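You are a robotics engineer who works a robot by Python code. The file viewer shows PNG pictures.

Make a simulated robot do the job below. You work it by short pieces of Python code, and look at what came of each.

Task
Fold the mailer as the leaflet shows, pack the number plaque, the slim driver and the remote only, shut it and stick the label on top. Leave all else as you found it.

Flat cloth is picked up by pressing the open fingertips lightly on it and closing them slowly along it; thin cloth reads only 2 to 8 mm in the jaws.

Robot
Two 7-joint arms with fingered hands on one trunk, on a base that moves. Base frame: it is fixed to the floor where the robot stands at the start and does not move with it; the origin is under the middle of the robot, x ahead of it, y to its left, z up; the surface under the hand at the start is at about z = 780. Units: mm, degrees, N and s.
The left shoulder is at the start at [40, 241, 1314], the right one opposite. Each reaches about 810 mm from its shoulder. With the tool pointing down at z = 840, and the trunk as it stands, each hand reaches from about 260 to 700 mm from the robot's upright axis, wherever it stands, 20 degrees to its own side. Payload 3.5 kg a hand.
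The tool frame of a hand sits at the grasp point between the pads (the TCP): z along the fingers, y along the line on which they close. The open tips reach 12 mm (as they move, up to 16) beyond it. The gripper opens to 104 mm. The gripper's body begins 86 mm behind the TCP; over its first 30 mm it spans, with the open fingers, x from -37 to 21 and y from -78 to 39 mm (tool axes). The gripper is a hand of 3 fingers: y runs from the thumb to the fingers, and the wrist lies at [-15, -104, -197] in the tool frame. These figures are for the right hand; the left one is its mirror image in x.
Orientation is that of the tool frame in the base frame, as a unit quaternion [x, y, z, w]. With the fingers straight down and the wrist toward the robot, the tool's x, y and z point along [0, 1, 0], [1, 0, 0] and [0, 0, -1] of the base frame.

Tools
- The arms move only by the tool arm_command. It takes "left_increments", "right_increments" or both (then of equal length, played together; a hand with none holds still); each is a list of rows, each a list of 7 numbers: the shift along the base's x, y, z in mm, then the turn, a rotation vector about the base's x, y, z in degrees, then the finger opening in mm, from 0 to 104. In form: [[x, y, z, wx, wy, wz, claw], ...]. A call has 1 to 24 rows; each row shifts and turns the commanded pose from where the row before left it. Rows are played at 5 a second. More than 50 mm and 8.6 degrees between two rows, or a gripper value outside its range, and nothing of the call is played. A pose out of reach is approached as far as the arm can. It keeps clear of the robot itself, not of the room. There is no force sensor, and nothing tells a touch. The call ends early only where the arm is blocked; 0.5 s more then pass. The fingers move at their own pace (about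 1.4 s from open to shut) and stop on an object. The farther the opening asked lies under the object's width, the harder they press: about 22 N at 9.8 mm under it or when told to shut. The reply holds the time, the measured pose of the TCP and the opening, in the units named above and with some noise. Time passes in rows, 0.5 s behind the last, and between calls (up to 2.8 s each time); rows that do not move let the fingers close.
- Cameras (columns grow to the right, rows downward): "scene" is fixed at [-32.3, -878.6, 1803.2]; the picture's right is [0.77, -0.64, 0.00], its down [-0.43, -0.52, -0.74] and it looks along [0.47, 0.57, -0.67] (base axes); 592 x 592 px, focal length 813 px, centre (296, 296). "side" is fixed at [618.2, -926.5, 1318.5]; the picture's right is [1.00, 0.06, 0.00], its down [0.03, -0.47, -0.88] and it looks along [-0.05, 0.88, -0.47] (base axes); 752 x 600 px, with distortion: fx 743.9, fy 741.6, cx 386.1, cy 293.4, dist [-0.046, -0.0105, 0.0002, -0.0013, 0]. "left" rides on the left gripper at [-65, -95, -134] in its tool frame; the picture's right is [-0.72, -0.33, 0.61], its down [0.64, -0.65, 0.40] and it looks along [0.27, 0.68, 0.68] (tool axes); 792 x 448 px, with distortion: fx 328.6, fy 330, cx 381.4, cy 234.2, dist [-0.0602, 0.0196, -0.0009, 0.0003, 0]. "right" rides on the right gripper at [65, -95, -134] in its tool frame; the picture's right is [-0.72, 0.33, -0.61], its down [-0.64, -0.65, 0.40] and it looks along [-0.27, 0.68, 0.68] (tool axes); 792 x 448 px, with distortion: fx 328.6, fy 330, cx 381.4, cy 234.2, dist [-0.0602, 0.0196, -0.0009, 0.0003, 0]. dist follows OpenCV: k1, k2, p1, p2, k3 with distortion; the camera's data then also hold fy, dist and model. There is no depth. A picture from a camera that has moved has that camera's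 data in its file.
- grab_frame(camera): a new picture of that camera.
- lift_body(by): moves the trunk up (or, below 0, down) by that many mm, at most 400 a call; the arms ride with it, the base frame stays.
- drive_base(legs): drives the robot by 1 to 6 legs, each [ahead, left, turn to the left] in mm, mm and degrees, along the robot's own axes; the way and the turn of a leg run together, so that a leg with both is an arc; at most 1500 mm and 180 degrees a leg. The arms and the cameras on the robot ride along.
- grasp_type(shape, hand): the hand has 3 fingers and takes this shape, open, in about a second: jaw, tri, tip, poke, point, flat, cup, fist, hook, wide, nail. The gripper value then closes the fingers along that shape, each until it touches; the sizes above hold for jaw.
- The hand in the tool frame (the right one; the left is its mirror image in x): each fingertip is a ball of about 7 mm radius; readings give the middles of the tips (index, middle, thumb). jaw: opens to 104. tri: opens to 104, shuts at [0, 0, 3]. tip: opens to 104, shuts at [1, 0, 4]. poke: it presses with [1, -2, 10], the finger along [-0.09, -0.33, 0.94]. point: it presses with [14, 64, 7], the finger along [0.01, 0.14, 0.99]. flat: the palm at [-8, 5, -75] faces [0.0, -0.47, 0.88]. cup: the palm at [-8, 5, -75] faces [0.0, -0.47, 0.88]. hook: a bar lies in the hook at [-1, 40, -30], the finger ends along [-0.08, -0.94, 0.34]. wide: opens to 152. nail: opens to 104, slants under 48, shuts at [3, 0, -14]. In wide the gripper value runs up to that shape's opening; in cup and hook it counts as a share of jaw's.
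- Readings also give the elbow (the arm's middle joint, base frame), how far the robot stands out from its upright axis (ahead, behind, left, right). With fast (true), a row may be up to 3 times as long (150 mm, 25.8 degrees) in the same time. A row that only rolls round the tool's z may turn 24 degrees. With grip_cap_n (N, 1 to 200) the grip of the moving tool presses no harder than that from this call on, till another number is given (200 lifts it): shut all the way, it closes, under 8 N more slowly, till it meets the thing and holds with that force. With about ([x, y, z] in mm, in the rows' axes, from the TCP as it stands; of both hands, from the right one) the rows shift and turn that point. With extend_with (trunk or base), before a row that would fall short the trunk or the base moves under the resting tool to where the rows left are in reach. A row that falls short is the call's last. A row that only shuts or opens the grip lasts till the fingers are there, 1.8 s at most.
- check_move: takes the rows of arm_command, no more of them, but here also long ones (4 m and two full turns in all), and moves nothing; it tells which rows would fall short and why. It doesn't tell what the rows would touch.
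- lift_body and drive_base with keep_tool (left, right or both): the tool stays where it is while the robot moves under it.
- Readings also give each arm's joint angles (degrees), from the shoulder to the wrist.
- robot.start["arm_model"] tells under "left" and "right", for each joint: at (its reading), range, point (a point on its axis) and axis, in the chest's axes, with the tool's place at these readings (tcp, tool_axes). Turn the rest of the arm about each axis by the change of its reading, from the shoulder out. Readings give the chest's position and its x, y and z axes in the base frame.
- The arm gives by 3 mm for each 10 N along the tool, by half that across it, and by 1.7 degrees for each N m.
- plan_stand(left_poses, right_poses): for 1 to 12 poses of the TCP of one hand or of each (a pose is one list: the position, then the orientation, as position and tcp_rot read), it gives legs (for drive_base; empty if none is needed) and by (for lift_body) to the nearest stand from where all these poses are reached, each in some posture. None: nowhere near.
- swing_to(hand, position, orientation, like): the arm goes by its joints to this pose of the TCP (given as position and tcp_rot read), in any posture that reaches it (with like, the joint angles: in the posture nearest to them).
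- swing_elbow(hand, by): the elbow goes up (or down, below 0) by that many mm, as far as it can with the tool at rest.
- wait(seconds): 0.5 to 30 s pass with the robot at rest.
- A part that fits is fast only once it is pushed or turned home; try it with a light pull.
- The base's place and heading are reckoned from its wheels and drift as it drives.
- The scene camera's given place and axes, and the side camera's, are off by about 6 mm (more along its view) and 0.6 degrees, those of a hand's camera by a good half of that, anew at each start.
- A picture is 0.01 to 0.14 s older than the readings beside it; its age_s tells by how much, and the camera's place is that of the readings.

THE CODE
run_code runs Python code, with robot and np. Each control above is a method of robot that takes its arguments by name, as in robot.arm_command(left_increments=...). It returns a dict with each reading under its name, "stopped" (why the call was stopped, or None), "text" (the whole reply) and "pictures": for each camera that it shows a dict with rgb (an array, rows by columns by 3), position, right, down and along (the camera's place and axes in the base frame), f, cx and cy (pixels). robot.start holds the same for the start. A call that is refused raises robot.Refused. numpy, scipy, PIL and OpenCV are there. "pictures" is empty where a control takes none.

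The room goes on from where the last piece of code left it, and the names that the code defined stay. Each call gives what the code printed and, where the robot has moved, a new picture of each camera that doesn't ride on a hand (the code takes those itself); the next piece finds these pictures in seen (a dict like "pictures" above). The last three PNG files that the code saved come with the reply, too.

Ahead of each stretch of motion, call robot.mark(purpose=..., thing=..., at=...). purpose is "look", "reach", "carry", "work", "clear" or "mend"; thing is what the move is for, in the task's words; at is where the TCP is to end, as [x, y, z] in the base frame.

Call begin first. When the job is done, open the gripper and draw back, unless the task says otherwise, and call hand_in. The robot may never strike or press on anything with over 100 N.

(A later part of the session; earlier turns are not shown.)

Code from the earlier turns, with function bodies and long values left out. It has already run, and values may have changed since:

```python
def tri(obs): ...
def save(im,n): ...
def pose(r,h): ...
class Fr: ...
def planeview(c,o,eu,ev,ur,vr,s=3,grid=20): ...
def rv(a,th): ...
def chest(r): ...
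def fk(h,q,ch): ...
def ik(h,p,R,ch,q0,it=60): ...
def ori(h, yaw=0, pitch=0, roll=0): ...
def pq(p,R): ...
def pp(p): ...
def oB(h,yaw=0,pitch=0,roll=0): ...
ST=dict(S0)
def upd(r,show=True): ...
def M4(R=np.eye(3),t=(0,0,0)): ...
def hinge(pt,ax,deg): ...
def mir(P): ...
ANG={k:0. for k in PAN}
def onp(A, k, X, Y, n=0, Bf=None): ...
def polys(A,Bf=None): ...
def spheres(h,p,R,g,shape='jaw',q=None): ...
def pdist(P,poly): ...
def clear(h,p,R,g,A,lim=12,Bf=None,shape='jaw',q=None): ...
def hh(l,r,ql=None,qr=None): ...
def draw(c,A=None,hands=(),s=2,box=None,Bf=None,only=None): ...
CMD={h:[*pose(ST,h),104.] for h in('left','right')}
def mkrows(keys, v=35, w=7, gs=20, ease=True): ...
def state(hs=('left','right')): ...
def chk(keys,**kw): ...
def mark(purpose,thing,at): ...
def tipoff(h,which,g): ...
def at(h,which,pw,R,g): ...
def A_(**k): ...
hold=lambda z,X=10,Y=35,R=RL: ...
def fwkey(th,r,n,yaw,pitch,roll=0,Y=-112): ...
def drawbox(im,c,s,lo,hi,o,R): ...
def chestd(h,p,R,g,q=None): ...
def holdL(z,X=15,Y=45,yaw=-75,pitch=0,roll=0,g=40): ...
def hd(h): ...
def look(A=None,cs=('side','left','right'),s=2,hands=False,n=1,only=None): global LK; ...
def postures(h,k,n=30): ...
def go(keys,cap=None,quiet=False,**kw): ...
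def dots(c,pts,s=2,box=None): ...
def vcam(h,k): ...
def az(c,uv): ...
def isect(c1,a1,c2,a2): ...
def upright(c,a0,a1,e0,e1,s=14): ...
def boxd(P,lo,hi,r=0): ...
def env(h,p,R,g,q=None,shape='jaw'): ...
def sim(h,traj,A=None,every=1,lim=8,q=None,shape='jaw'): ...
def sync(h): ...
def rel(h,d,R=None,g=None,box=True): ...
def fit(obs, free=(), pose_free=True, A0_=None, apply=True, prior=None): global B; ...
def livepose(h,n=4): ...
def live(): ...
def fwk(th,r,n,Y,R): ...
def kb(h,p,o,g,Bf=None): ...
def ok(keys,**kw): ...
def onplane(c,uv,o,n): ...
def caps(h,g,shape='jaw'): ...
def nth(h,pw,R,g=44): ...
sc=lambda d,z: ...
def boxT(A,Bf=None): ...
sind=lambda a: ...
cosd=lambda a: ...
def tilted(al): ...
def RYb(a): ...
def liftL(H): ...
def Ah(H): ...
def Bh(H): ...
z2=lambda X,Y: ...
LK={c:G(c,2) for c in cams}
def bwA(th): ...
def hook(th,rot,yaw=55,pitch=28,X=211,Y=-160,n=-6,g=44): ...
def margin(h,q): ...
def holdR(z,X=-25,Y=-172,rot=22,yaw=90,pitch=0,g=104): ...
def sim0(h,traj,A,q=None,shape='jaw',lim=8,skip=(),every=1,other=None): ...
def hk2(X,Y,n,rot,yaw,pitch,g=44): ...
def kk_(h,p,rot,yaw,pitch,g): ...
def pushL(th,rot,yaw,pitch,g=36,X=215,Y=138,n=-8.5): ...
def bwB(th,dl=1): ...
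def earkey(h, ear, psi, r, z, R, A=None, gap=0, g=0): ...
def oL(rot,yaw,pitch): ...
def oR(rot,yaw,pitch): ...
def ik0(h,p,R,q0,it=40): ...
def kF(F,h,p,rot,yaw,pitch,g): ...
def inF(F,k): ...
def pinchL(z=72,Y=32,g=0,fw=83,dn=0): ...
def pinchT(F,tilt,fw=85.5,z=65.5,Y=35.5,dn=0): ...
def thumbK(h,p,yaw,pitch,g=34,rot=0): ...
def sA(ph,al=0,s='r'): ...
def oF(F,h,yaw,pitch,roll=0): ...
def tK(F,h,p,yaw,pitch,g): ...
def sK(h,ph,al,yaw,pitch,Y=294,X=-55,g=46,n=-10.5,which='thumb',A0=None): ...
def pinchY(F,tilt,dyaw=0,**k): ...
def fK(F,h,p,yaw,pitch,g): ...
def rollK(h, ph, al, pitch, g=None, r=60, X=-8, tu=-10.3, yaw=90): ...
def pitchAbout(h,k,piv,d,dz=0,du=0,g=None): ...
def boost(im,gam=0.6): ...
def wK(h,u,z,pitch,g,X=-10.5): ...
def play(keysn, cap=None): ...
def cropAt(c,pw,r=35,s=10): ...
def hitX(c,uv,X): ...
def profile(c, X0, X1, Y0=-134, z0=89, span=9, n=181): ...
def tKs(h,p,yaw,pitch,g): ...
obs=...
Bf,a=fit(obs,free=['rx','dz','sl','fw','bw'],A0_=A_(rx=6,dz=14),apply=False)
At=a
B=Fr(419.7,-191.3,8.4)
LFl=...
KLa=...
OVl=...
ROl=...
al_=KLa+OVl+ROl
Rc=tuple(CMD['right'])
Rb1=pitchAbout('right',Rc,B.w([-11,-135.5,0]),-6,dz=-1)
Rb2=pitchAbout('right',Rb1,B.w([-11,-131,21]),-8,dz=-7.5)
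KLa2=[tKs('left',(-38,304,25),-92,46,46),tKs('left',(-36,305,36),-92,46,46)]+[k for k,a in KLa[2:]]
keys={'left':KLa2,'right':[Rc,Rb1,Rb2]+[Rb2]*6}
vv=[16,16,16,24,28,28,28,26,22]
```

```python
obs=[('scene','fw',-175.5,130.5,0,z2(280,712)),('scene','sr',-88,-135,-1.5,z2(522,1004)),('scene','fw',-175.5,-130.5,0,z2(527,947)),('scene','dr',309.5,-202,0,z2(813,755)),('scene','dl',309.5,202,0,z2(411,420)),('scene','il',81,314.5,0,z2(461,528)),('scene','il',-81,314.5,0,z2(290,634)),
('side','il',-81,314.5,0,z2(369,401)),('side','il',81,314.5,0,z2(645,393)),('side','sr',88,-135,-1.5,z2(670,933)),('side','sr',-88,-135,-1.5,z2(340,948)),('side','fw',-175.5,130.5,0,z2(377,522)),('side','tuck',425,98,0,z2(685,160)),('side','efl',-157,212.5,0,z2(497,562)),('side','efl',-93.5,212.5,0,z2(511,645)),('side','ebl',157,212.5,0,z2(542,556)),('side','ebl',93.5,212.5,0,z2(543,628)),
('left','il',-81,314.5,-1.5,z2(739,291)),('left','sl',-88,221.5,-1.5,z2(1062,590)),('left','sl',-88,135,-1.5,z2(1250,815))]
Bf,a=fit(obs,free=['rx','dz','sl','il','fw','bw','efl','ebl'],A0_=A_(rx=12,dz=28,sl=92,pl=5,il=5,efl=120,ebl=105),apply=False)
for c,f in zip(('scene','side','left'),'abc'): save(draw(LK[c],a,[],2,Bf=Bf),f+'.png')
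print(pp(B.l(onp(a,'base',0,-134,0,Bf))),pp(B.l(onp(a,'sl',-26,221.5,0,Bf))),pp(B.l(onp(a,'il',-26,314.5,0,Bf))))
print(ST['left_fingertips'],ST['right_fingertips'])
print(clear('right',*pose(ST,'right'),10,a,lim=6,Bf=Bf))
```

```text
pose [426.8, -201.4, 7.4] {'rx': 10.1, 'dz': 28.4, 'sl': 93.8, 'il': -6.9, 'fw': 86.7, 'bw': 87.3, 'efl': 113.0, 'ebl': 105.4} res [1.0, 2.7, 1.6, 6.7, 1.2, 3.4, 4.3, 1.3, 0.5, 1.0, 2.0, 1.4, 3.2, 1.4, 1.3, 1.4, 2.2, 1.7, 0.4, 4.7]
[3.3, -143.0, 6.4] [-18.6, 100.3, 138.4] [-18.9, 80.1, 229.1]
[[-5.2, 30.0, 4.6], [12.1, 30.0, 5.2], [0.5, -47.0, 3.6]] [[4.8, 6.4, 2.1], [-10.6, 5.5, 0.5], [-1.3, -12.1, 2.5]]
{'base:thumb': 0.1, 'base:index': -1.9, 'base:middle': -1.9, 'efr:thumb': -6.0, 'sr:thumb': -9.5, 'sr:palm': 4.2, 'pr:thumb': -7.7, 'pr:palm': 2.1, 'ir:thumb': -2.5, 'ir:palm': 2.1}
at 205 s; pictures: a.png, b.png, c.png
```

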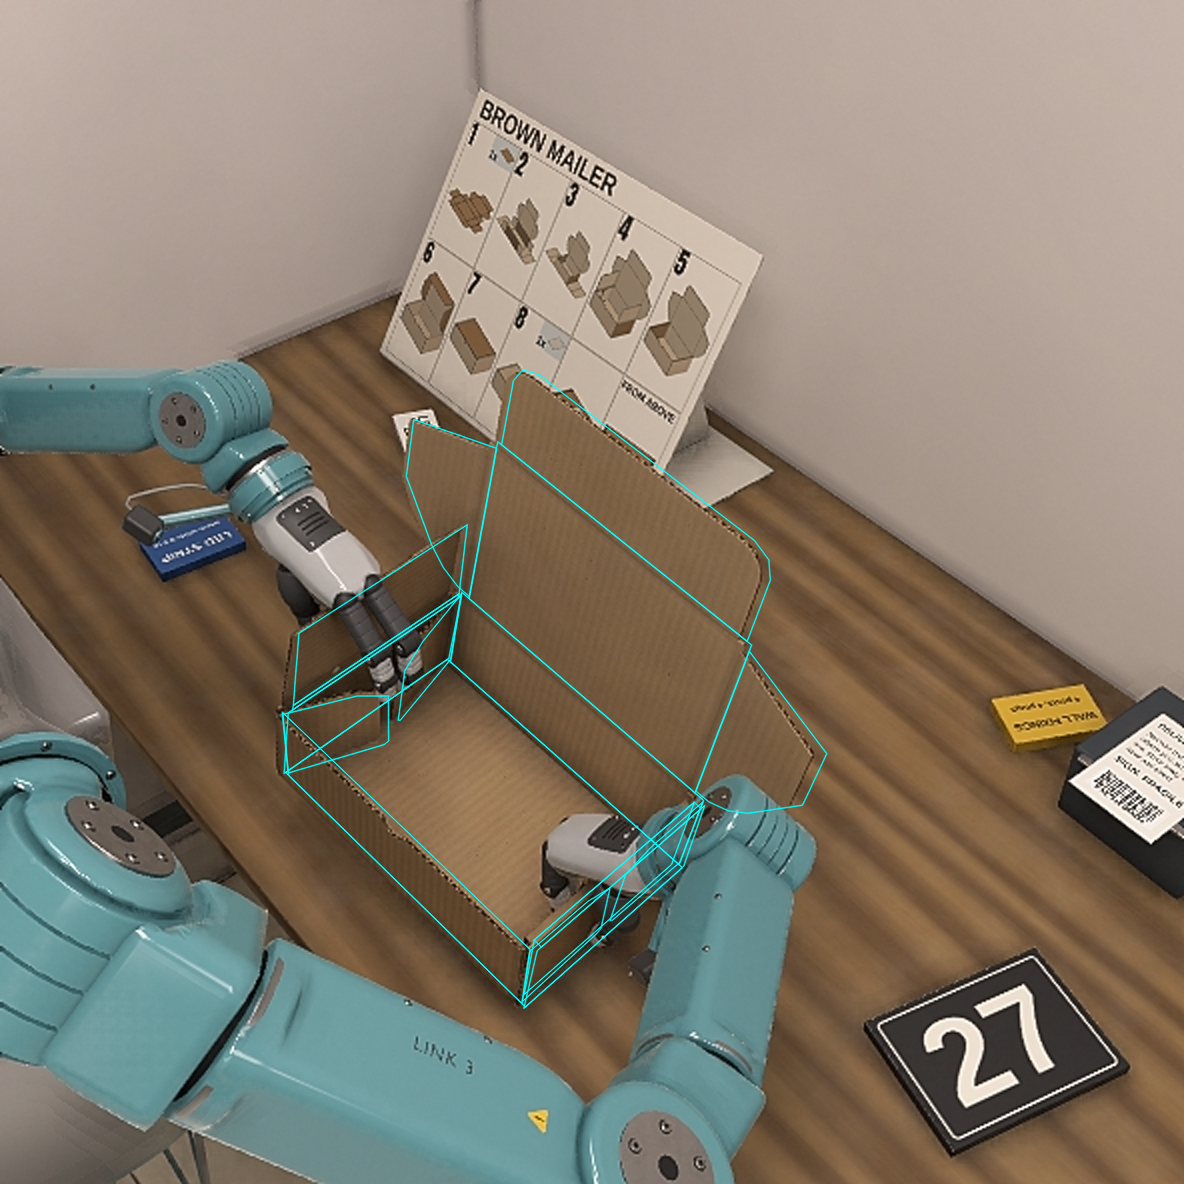

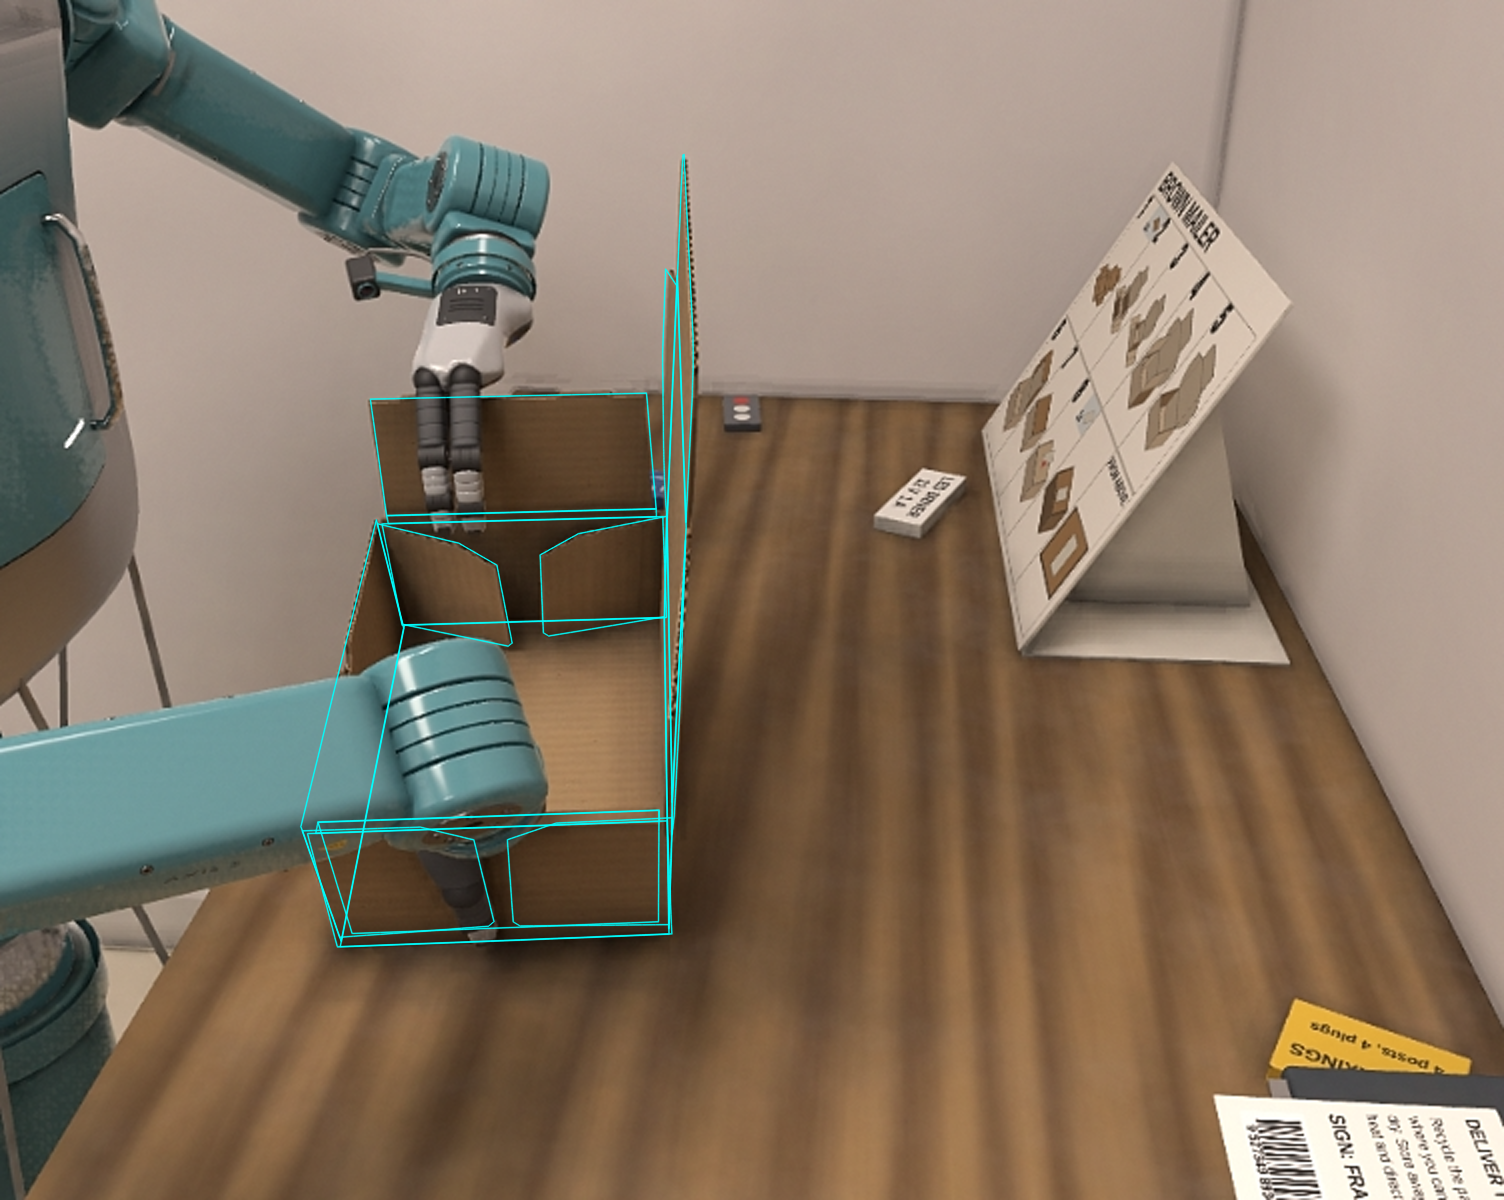

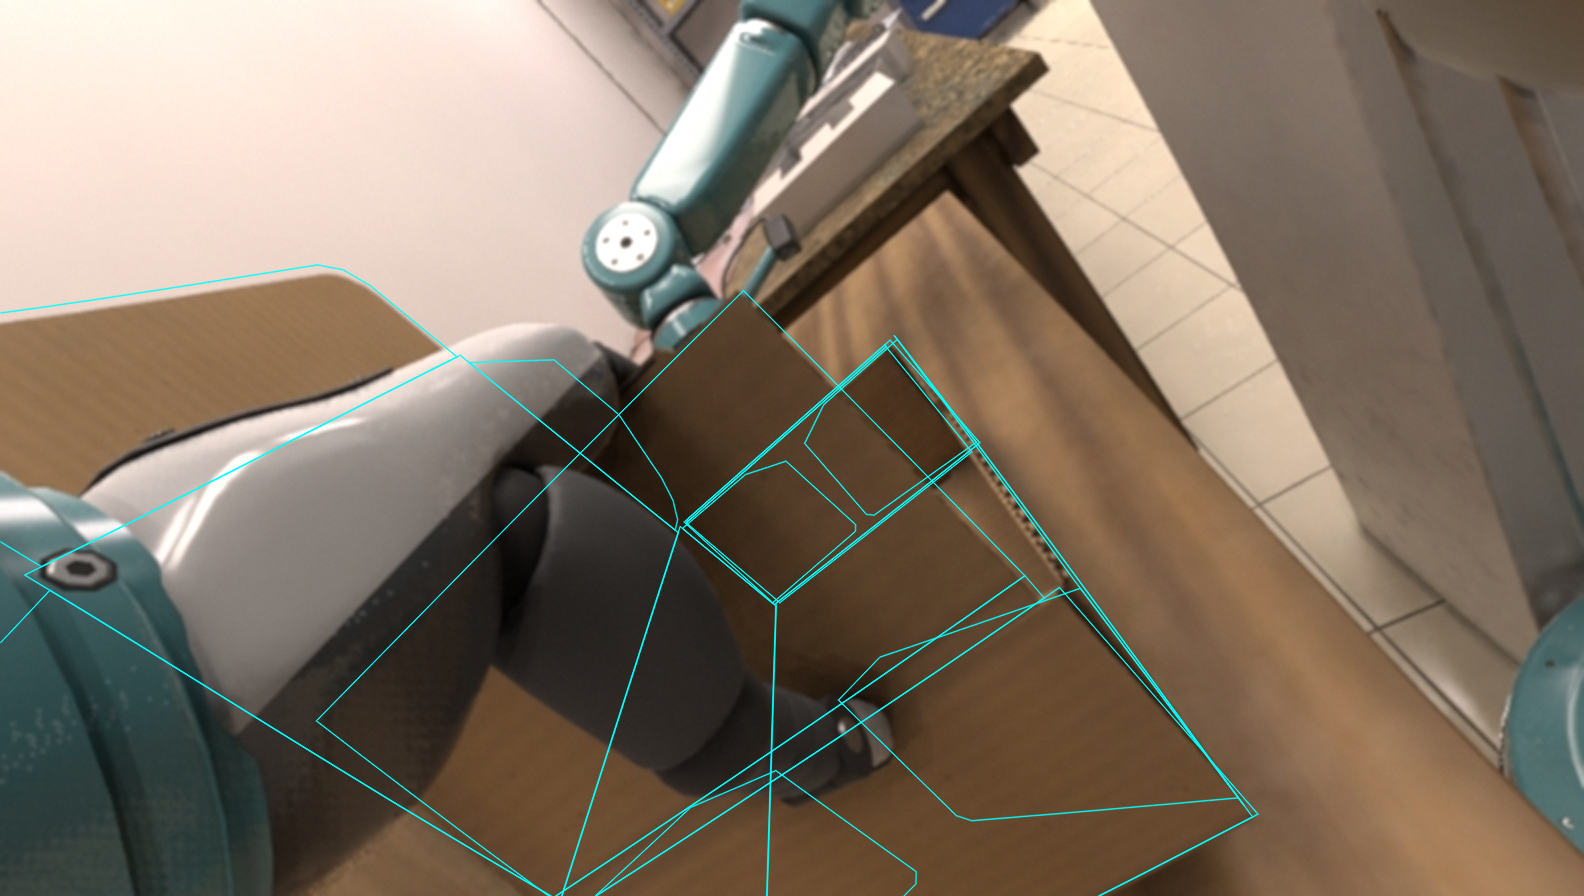

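```python
Rc=tuple(CMD['right'])
Rf=pitchAbout('right',Rc,B.w([-11,-137,-5]),-8,dz=0)
print(pp(B.l(Rf[0])))
M1=tKs('left',(-24,126,142),-90,21,50); M2=tKs('left',(-21,146,160),-90,25,60)
KLb=[M1,M2,OVl[1][0],fK(B,'left',(-10,224,194),-90,30,66),fK(B,'left',(-8,256,170),-90,32,66),fK(B,'left',(-8,254,138),-90,34,66)]
keys={'left':KLb,'right':[Rc,Rf]+[Rf]*4}; vv=[16,9,24,30,28,24]
if ok(keys,v=vv,w=2.5):
    mark('mend','left side wall of the mailer',KLb[-1][0])
    go(keys,v=vv,w=2.5)
    ANG.update(sl=58,pl=0,il=0,efl=84,ebl=84)
    look(ANG,cs=('scene','side','left'))
```

```text
[-12.3, -128.6, 13.2]
t 208.7 15 rows
left: box [-9.5, 289.1, 118.7] err [1.1, -0.2, -0.2] rot [-0.8, 0.3, 0.1] g 65.5 q [8, 65, -19, 99, 138, -63, -95] tips [[-16.1, 253.4, 137.8], [1.1, 254.3, 138.4], [-9.9, 321.3, 93.1]]
right: box [-9.4, -128.8, 18.5] err [2.9, 0.2, 5.3] rot [0.1, -0.4, -0.2] g 9.7 q [50, 42, -62, 92, 87, -66, -63] tips [[-15.0, -122.7, 17.2], [1.2, -123.5, 17.7], [-8.2, -141.0, 16.4]]
at 209 s; pictures: scene, side, a.png, b.png, c.png
```

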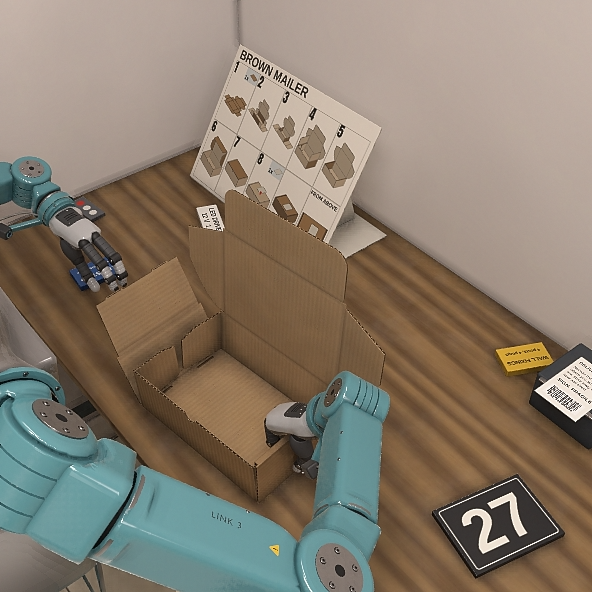

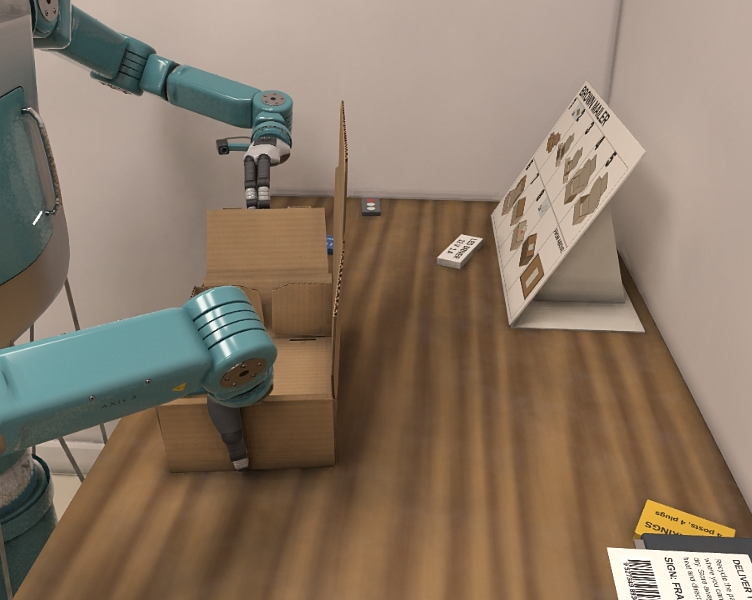

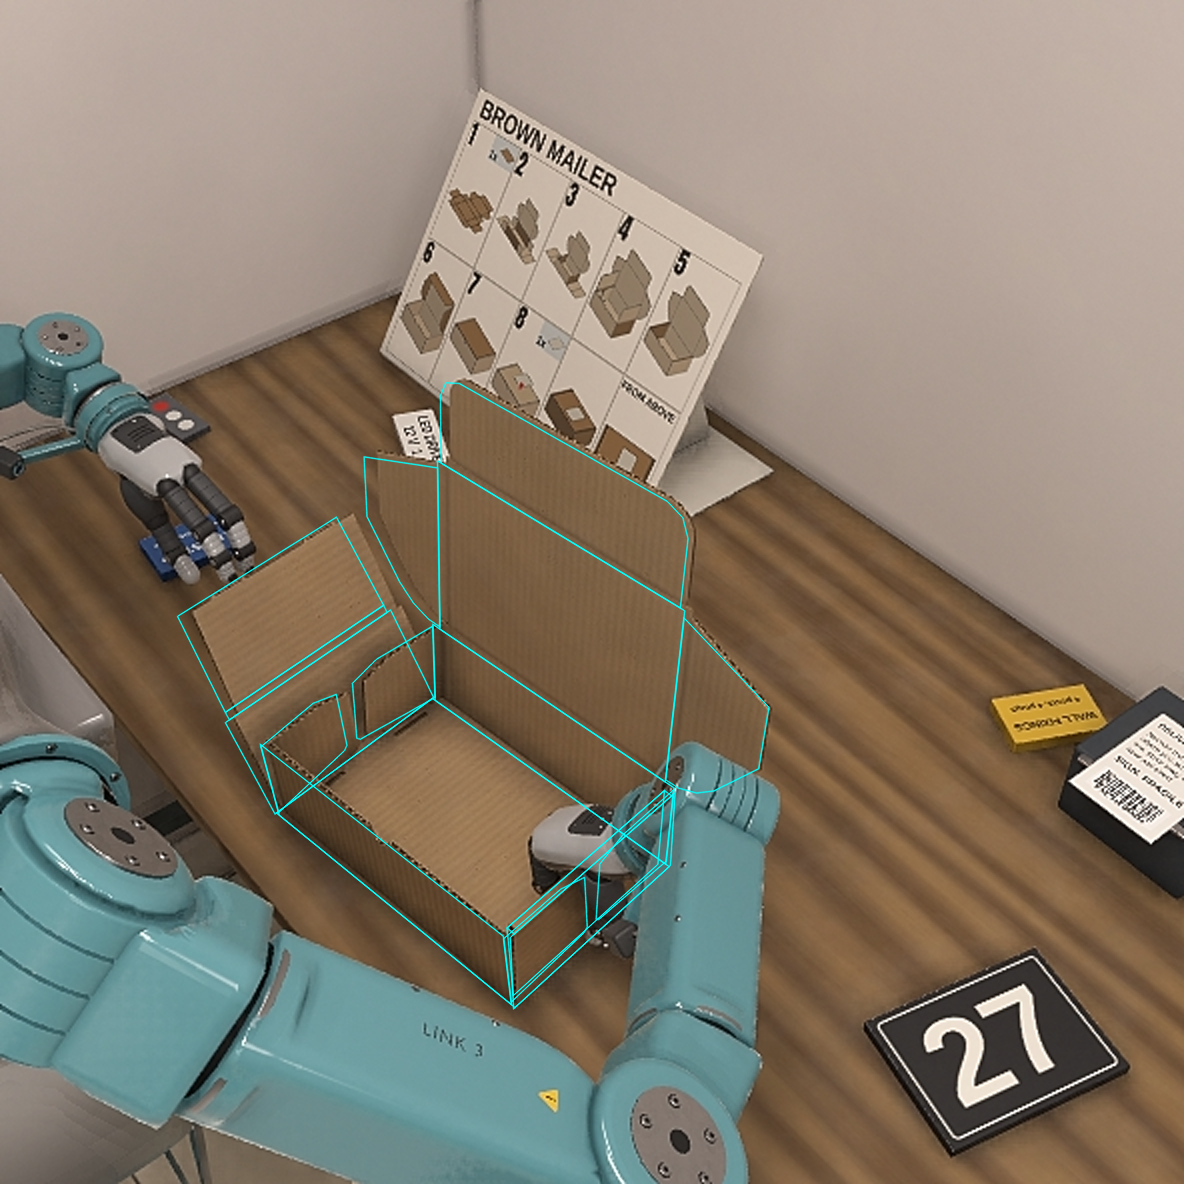

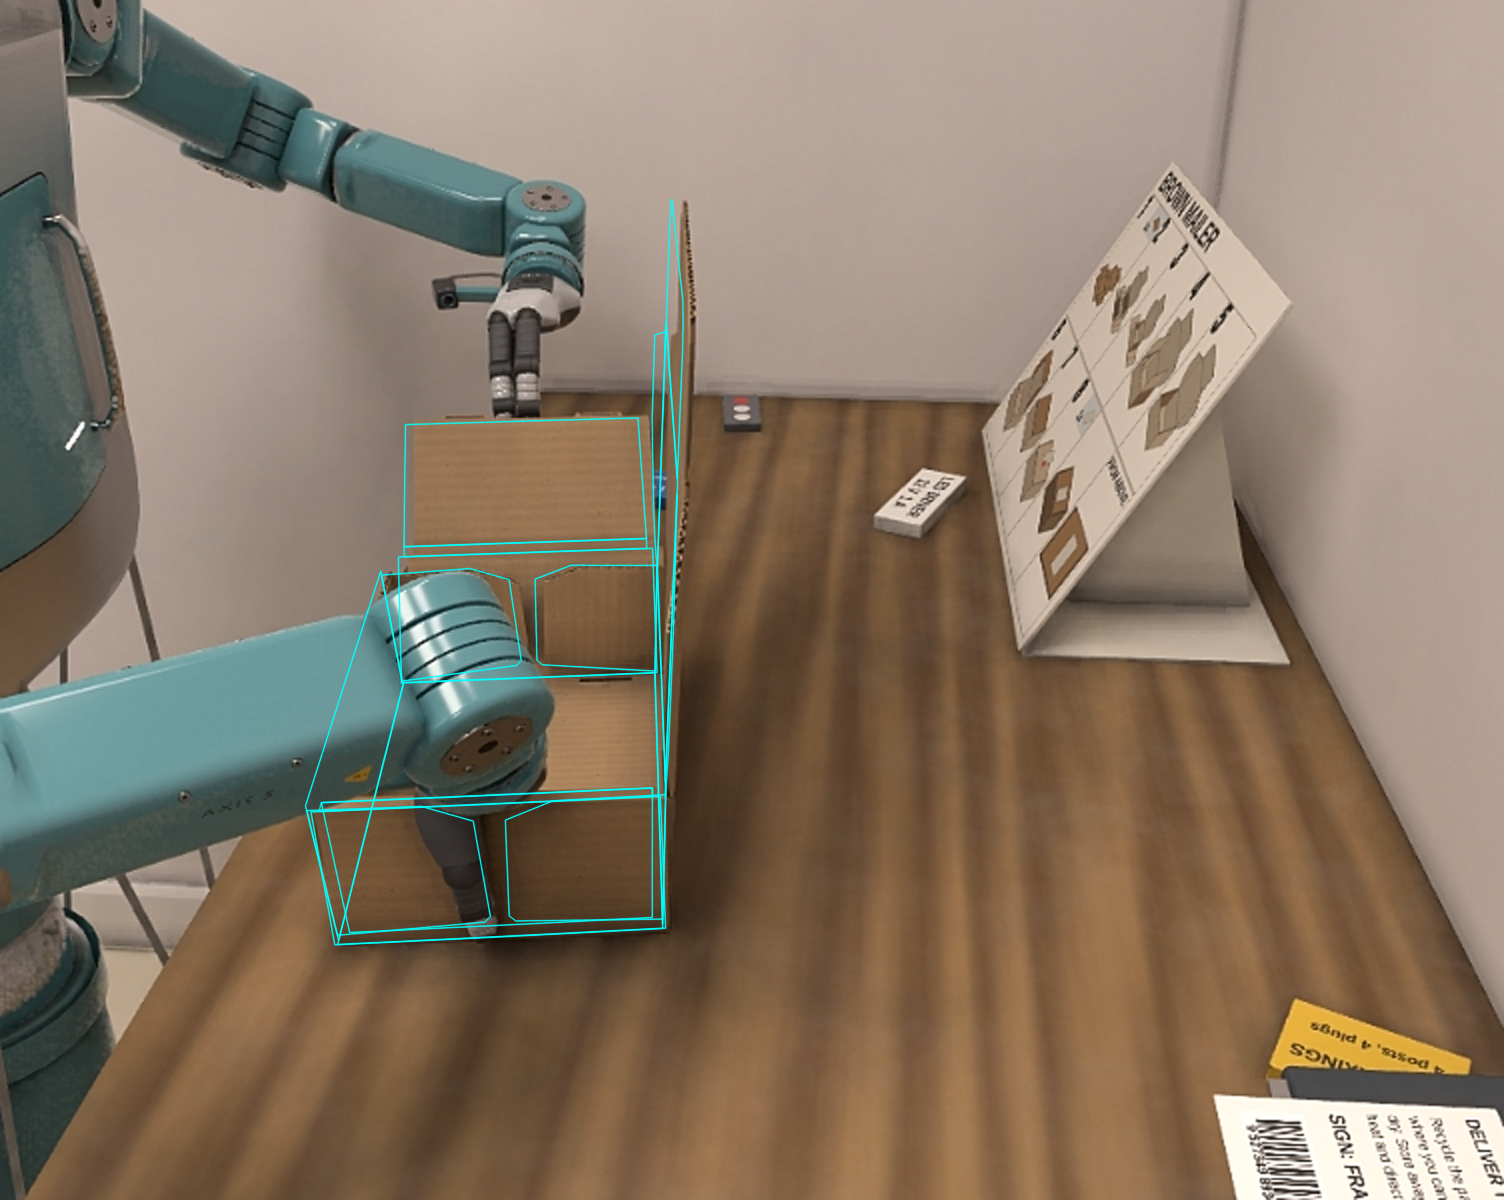

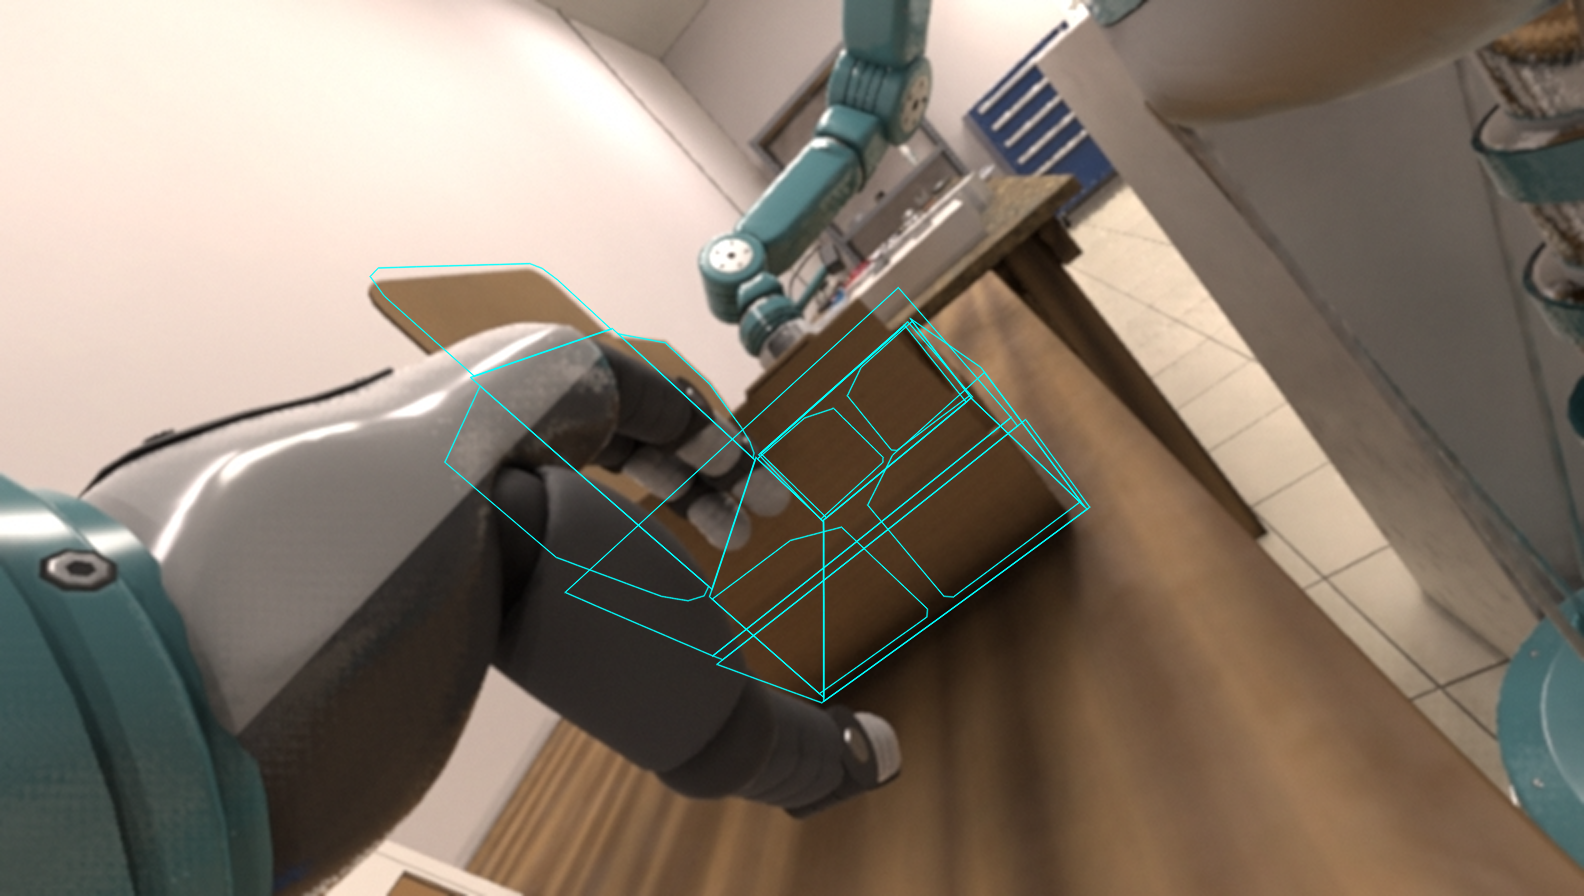

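```python
obs=[('scene','fw',-175.5,130.5,0,z2(269,741)),('scene','sr',-88,-135,-1.5,z2(517,1006)),('scene','fw',-175.5,-130.5,0,z2(509,936)),('scene','il',81,314.5,1.5,z2(353,513)),('scene','il',-81,314.5,1.5,z2(194,611)),('scene','dl',309.5,202,0,z2(378,453)),
('side','il',-81,314.5,1.5,z2(414,419)),('side','il',81,314.5,1.5,z2(648,416)),('side','sr',88,-135,-1.5,z2(668,930)),('side','sr',-88,-135,-1.5,z2(339,945)),('side','tuck',425,98,0,z2(684,201)),('side','sr',88,-221.5,-1.5,z2(667,797)),('side','base',28,127.4,1.5,z2(580,681)),('side','base',64,127.4,1.5,z2(631,679)),
('left','il',-81,314.5,-1.5,z2(860,297)),('left','sl',-88,135,-1.5,z2(1075,511))]
Bf,a=fit(obs,free=['sl','il','fw','bw'])
for c,f in zip(('scene','side','left'),'abc'): save(draw(LK[c],ANG,[],2),f+'.png')
state()
```

```text
pose [425.2, -192.9, 7.4] {'sl': 62.1, 'il': -1.7, 'fw': 87.0, 'bw': 87.1} res [1.1, 0.7, 1.6, 0.9, 0.1, 1.3, 1.5, 1.1, 1.9, 0.3, 0.5, 2.4, 0.3, 0.8, 2.6, 3.0]
left: box [-19.6, 291.1, 118.7] err [1.1, -0.2, -0.2] rot [-0.8, 0.3, 0.1] g 65.5 q [8, 65, -19, 99, 138, -63, -95] tips [[-25.6, 255.3, 137.8], [-8.4, 256.5, 138.4], [-20.6, 323.4, 93.1]]
right: box [-12.5, -126.7, 18.5] err [2.9, 0.2, 5.3] rot [0.1, -0.4, -0.2] g 9.7 q [50, 42, -62, 92, 87, -66, -63] tips [[-18.2, -120.7, 17.2], [-2.0, -121.2, 17.7], [-11.1, -138.8, 16.4]]
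at 209 s; pictures: a.png, b.png, c.png
```

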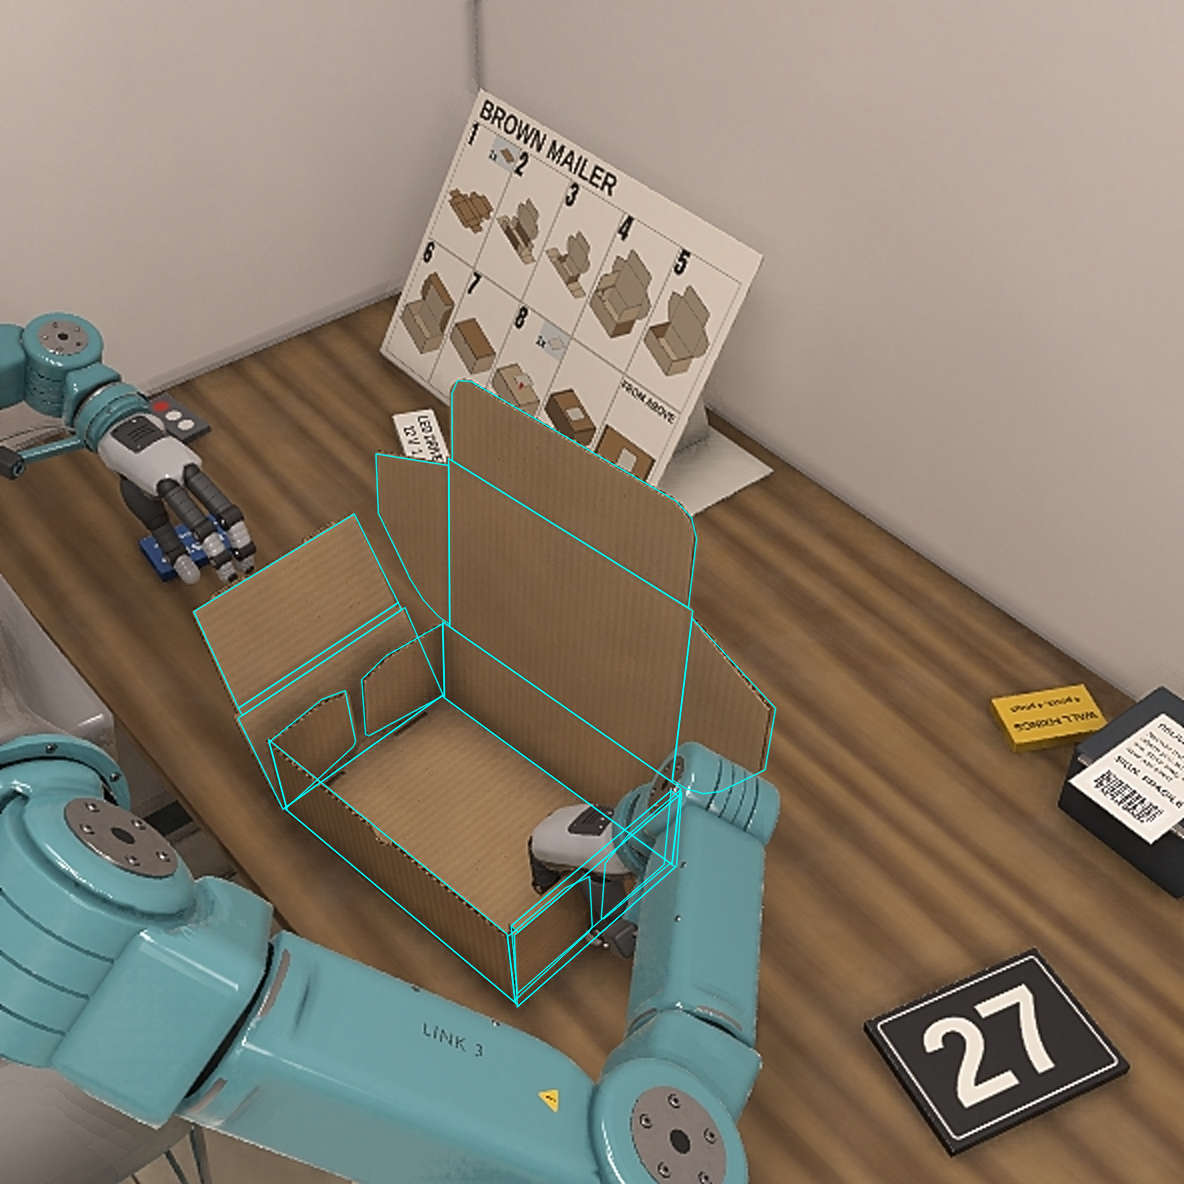

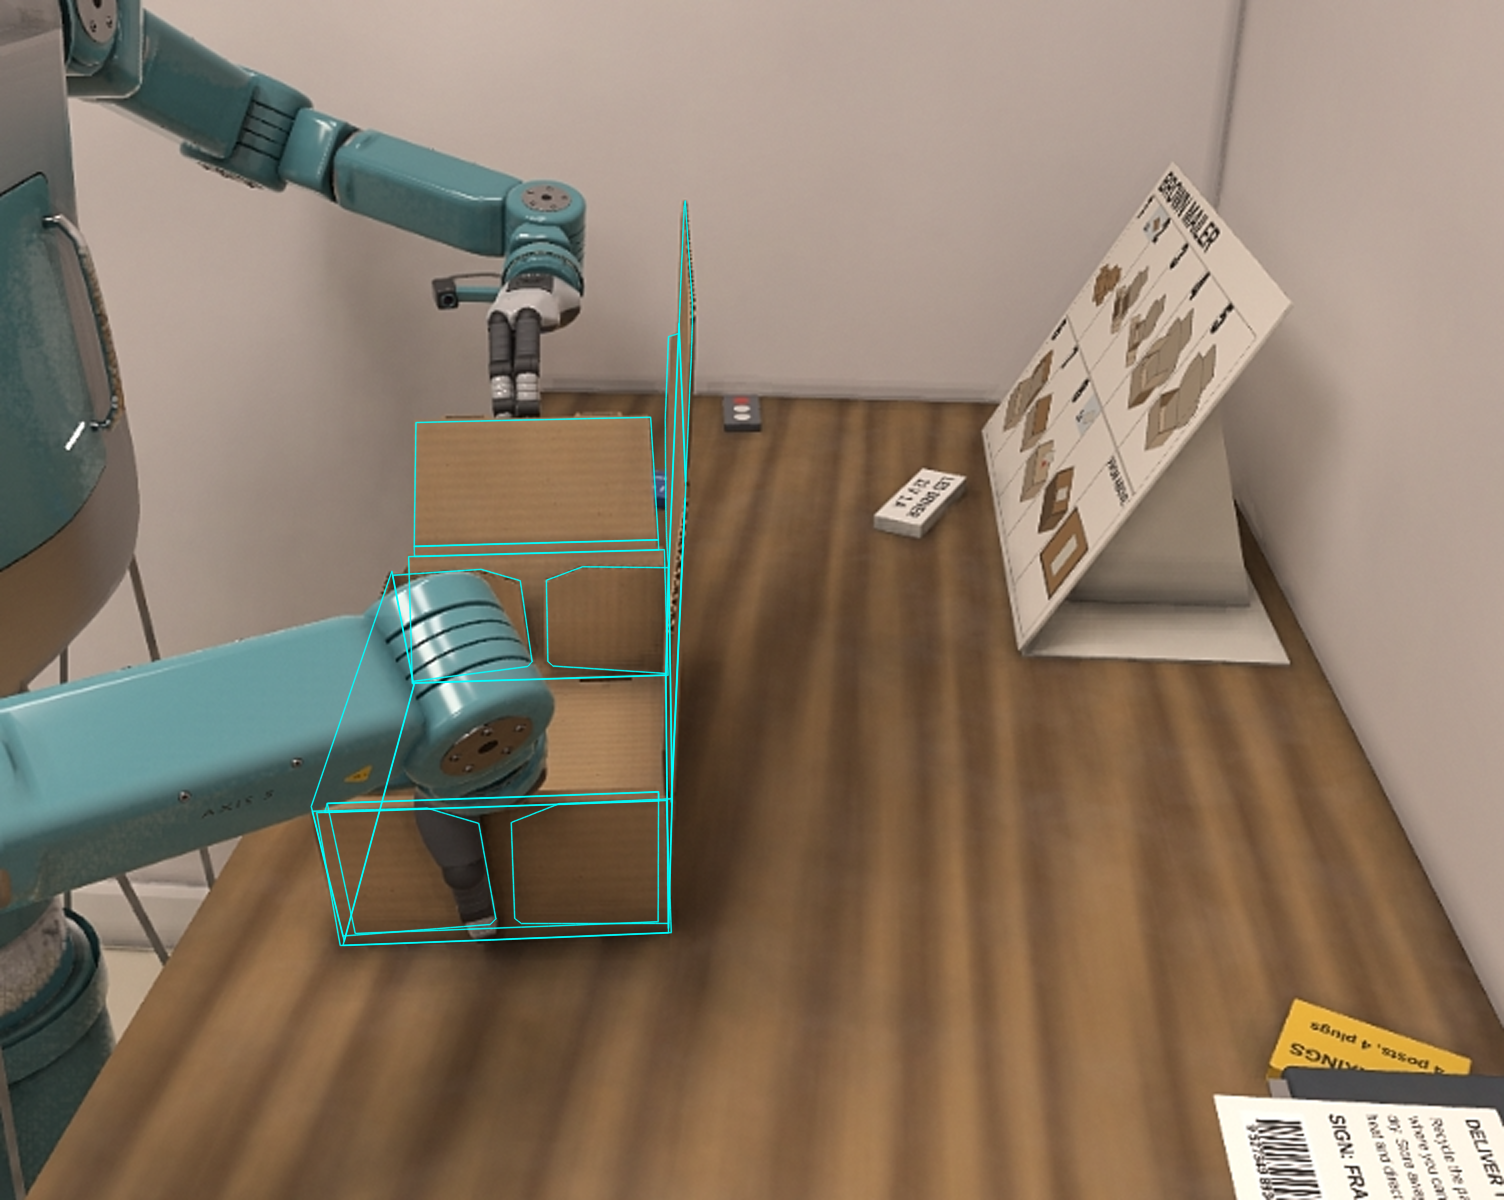

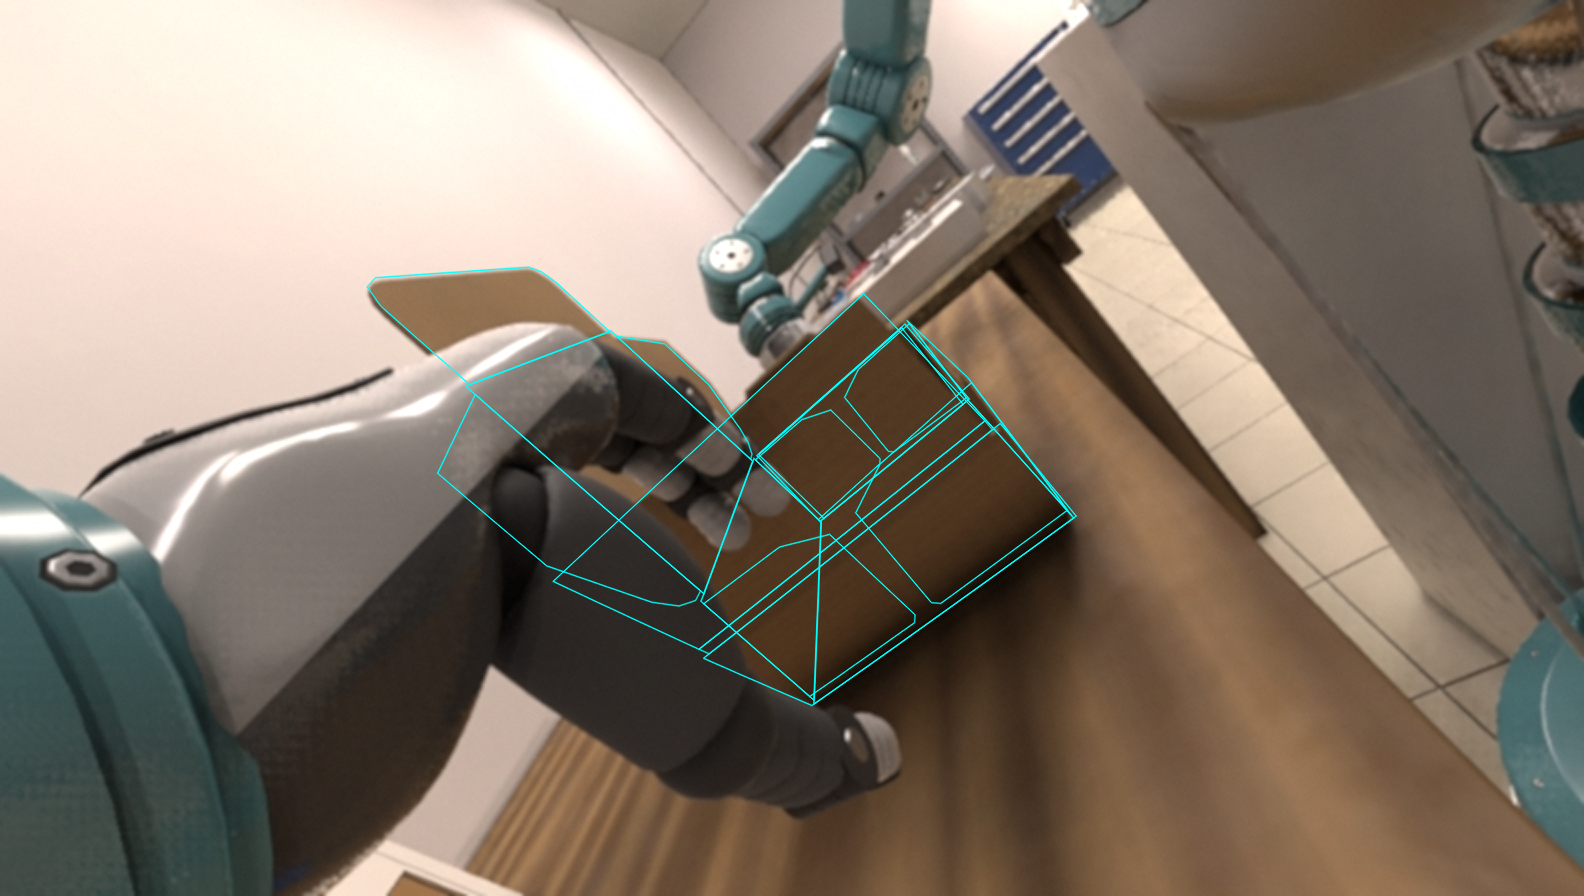

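```python
ROl=[rollK('left',66,10,33,66,r=64),rollK('left',78,22,31,66,r=64),rollK('left',90,35,28,66,r=64),rollK('left',90,55,27,70,r=64),rollK('left',90,75,25,73,r=65),rollK('left',90,95,23,r=66,tu=-10),rollK('left',90,115,19,r=67,tu=-10),rollK('left',90,135,13,r=70,tu=-9.8),rollK('left',90,150,6,r=75,tu=-9.5),rollK('left',90,159,2.5,r=76,tu=-9.5)]
print([(pp(B.l(k[0])),round(k[2])) for k,a in ROl])
KL=[k for k,a in ROl[:7]]; vv=[22,26,26,22,18,16,15]
if ok({'left':KL},v=vv,w=4):
    mark('work','inner flap of the left side wall',KL[-1][0])
    go({'left':KL},v=vv,w=4,gs=10,cap=200)
    ANG.update(sl=90,pl=57.5,il=57.5,efl=89.5,ebl=89.5)
    look(ANG,cs=('scene','side','right'))
```

```text
[([-10.5, 231.6, 129.6], 66), ([-10.5, 186.2, 141.5], 66), ([-10.5, 139.6, 137.9], 66), ([-10.5, 122.6, 123.6], 70), ([-10.5, 110.3, 105.1], 73), ([-10.5, 104.5, 83.2], 74), ([-10.5, 104.9, 62.5], 70), ([-10.5, 108.4, 44.1], 59), ([-10.5, 112.9, 31.0], 47), ([-10.5, 117.4, 25.4], 37)]
t 211.8 13 rows
left: box [-10.9, 106.4, 63.2] err [-0.6, 1.4, 0.7] rot [-0.6, 0.4, -0.1] g 68.9 q [36, 44, -52, 105, 91, -47, -53] tips [[-16.4, 65.4, 73.4], [0.5, 63.5, 74.0], [-11.4, 145.4, 47.1]]
right: box [-12.3, -126.5, 18.4] err [3.1, 0.4, 5.2] rot [0.1, -0.4, -0.4] g 9.1 q [50, 41, -62, 92, 87, -66, -63] tips [[-18.3, -120.6, 16.1], [-1.8, -121.0, 17.6], [-11.7, -138.8, 17.1]]
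at 212 s; pictures: scene, side, a.png, b.png, c.png
```

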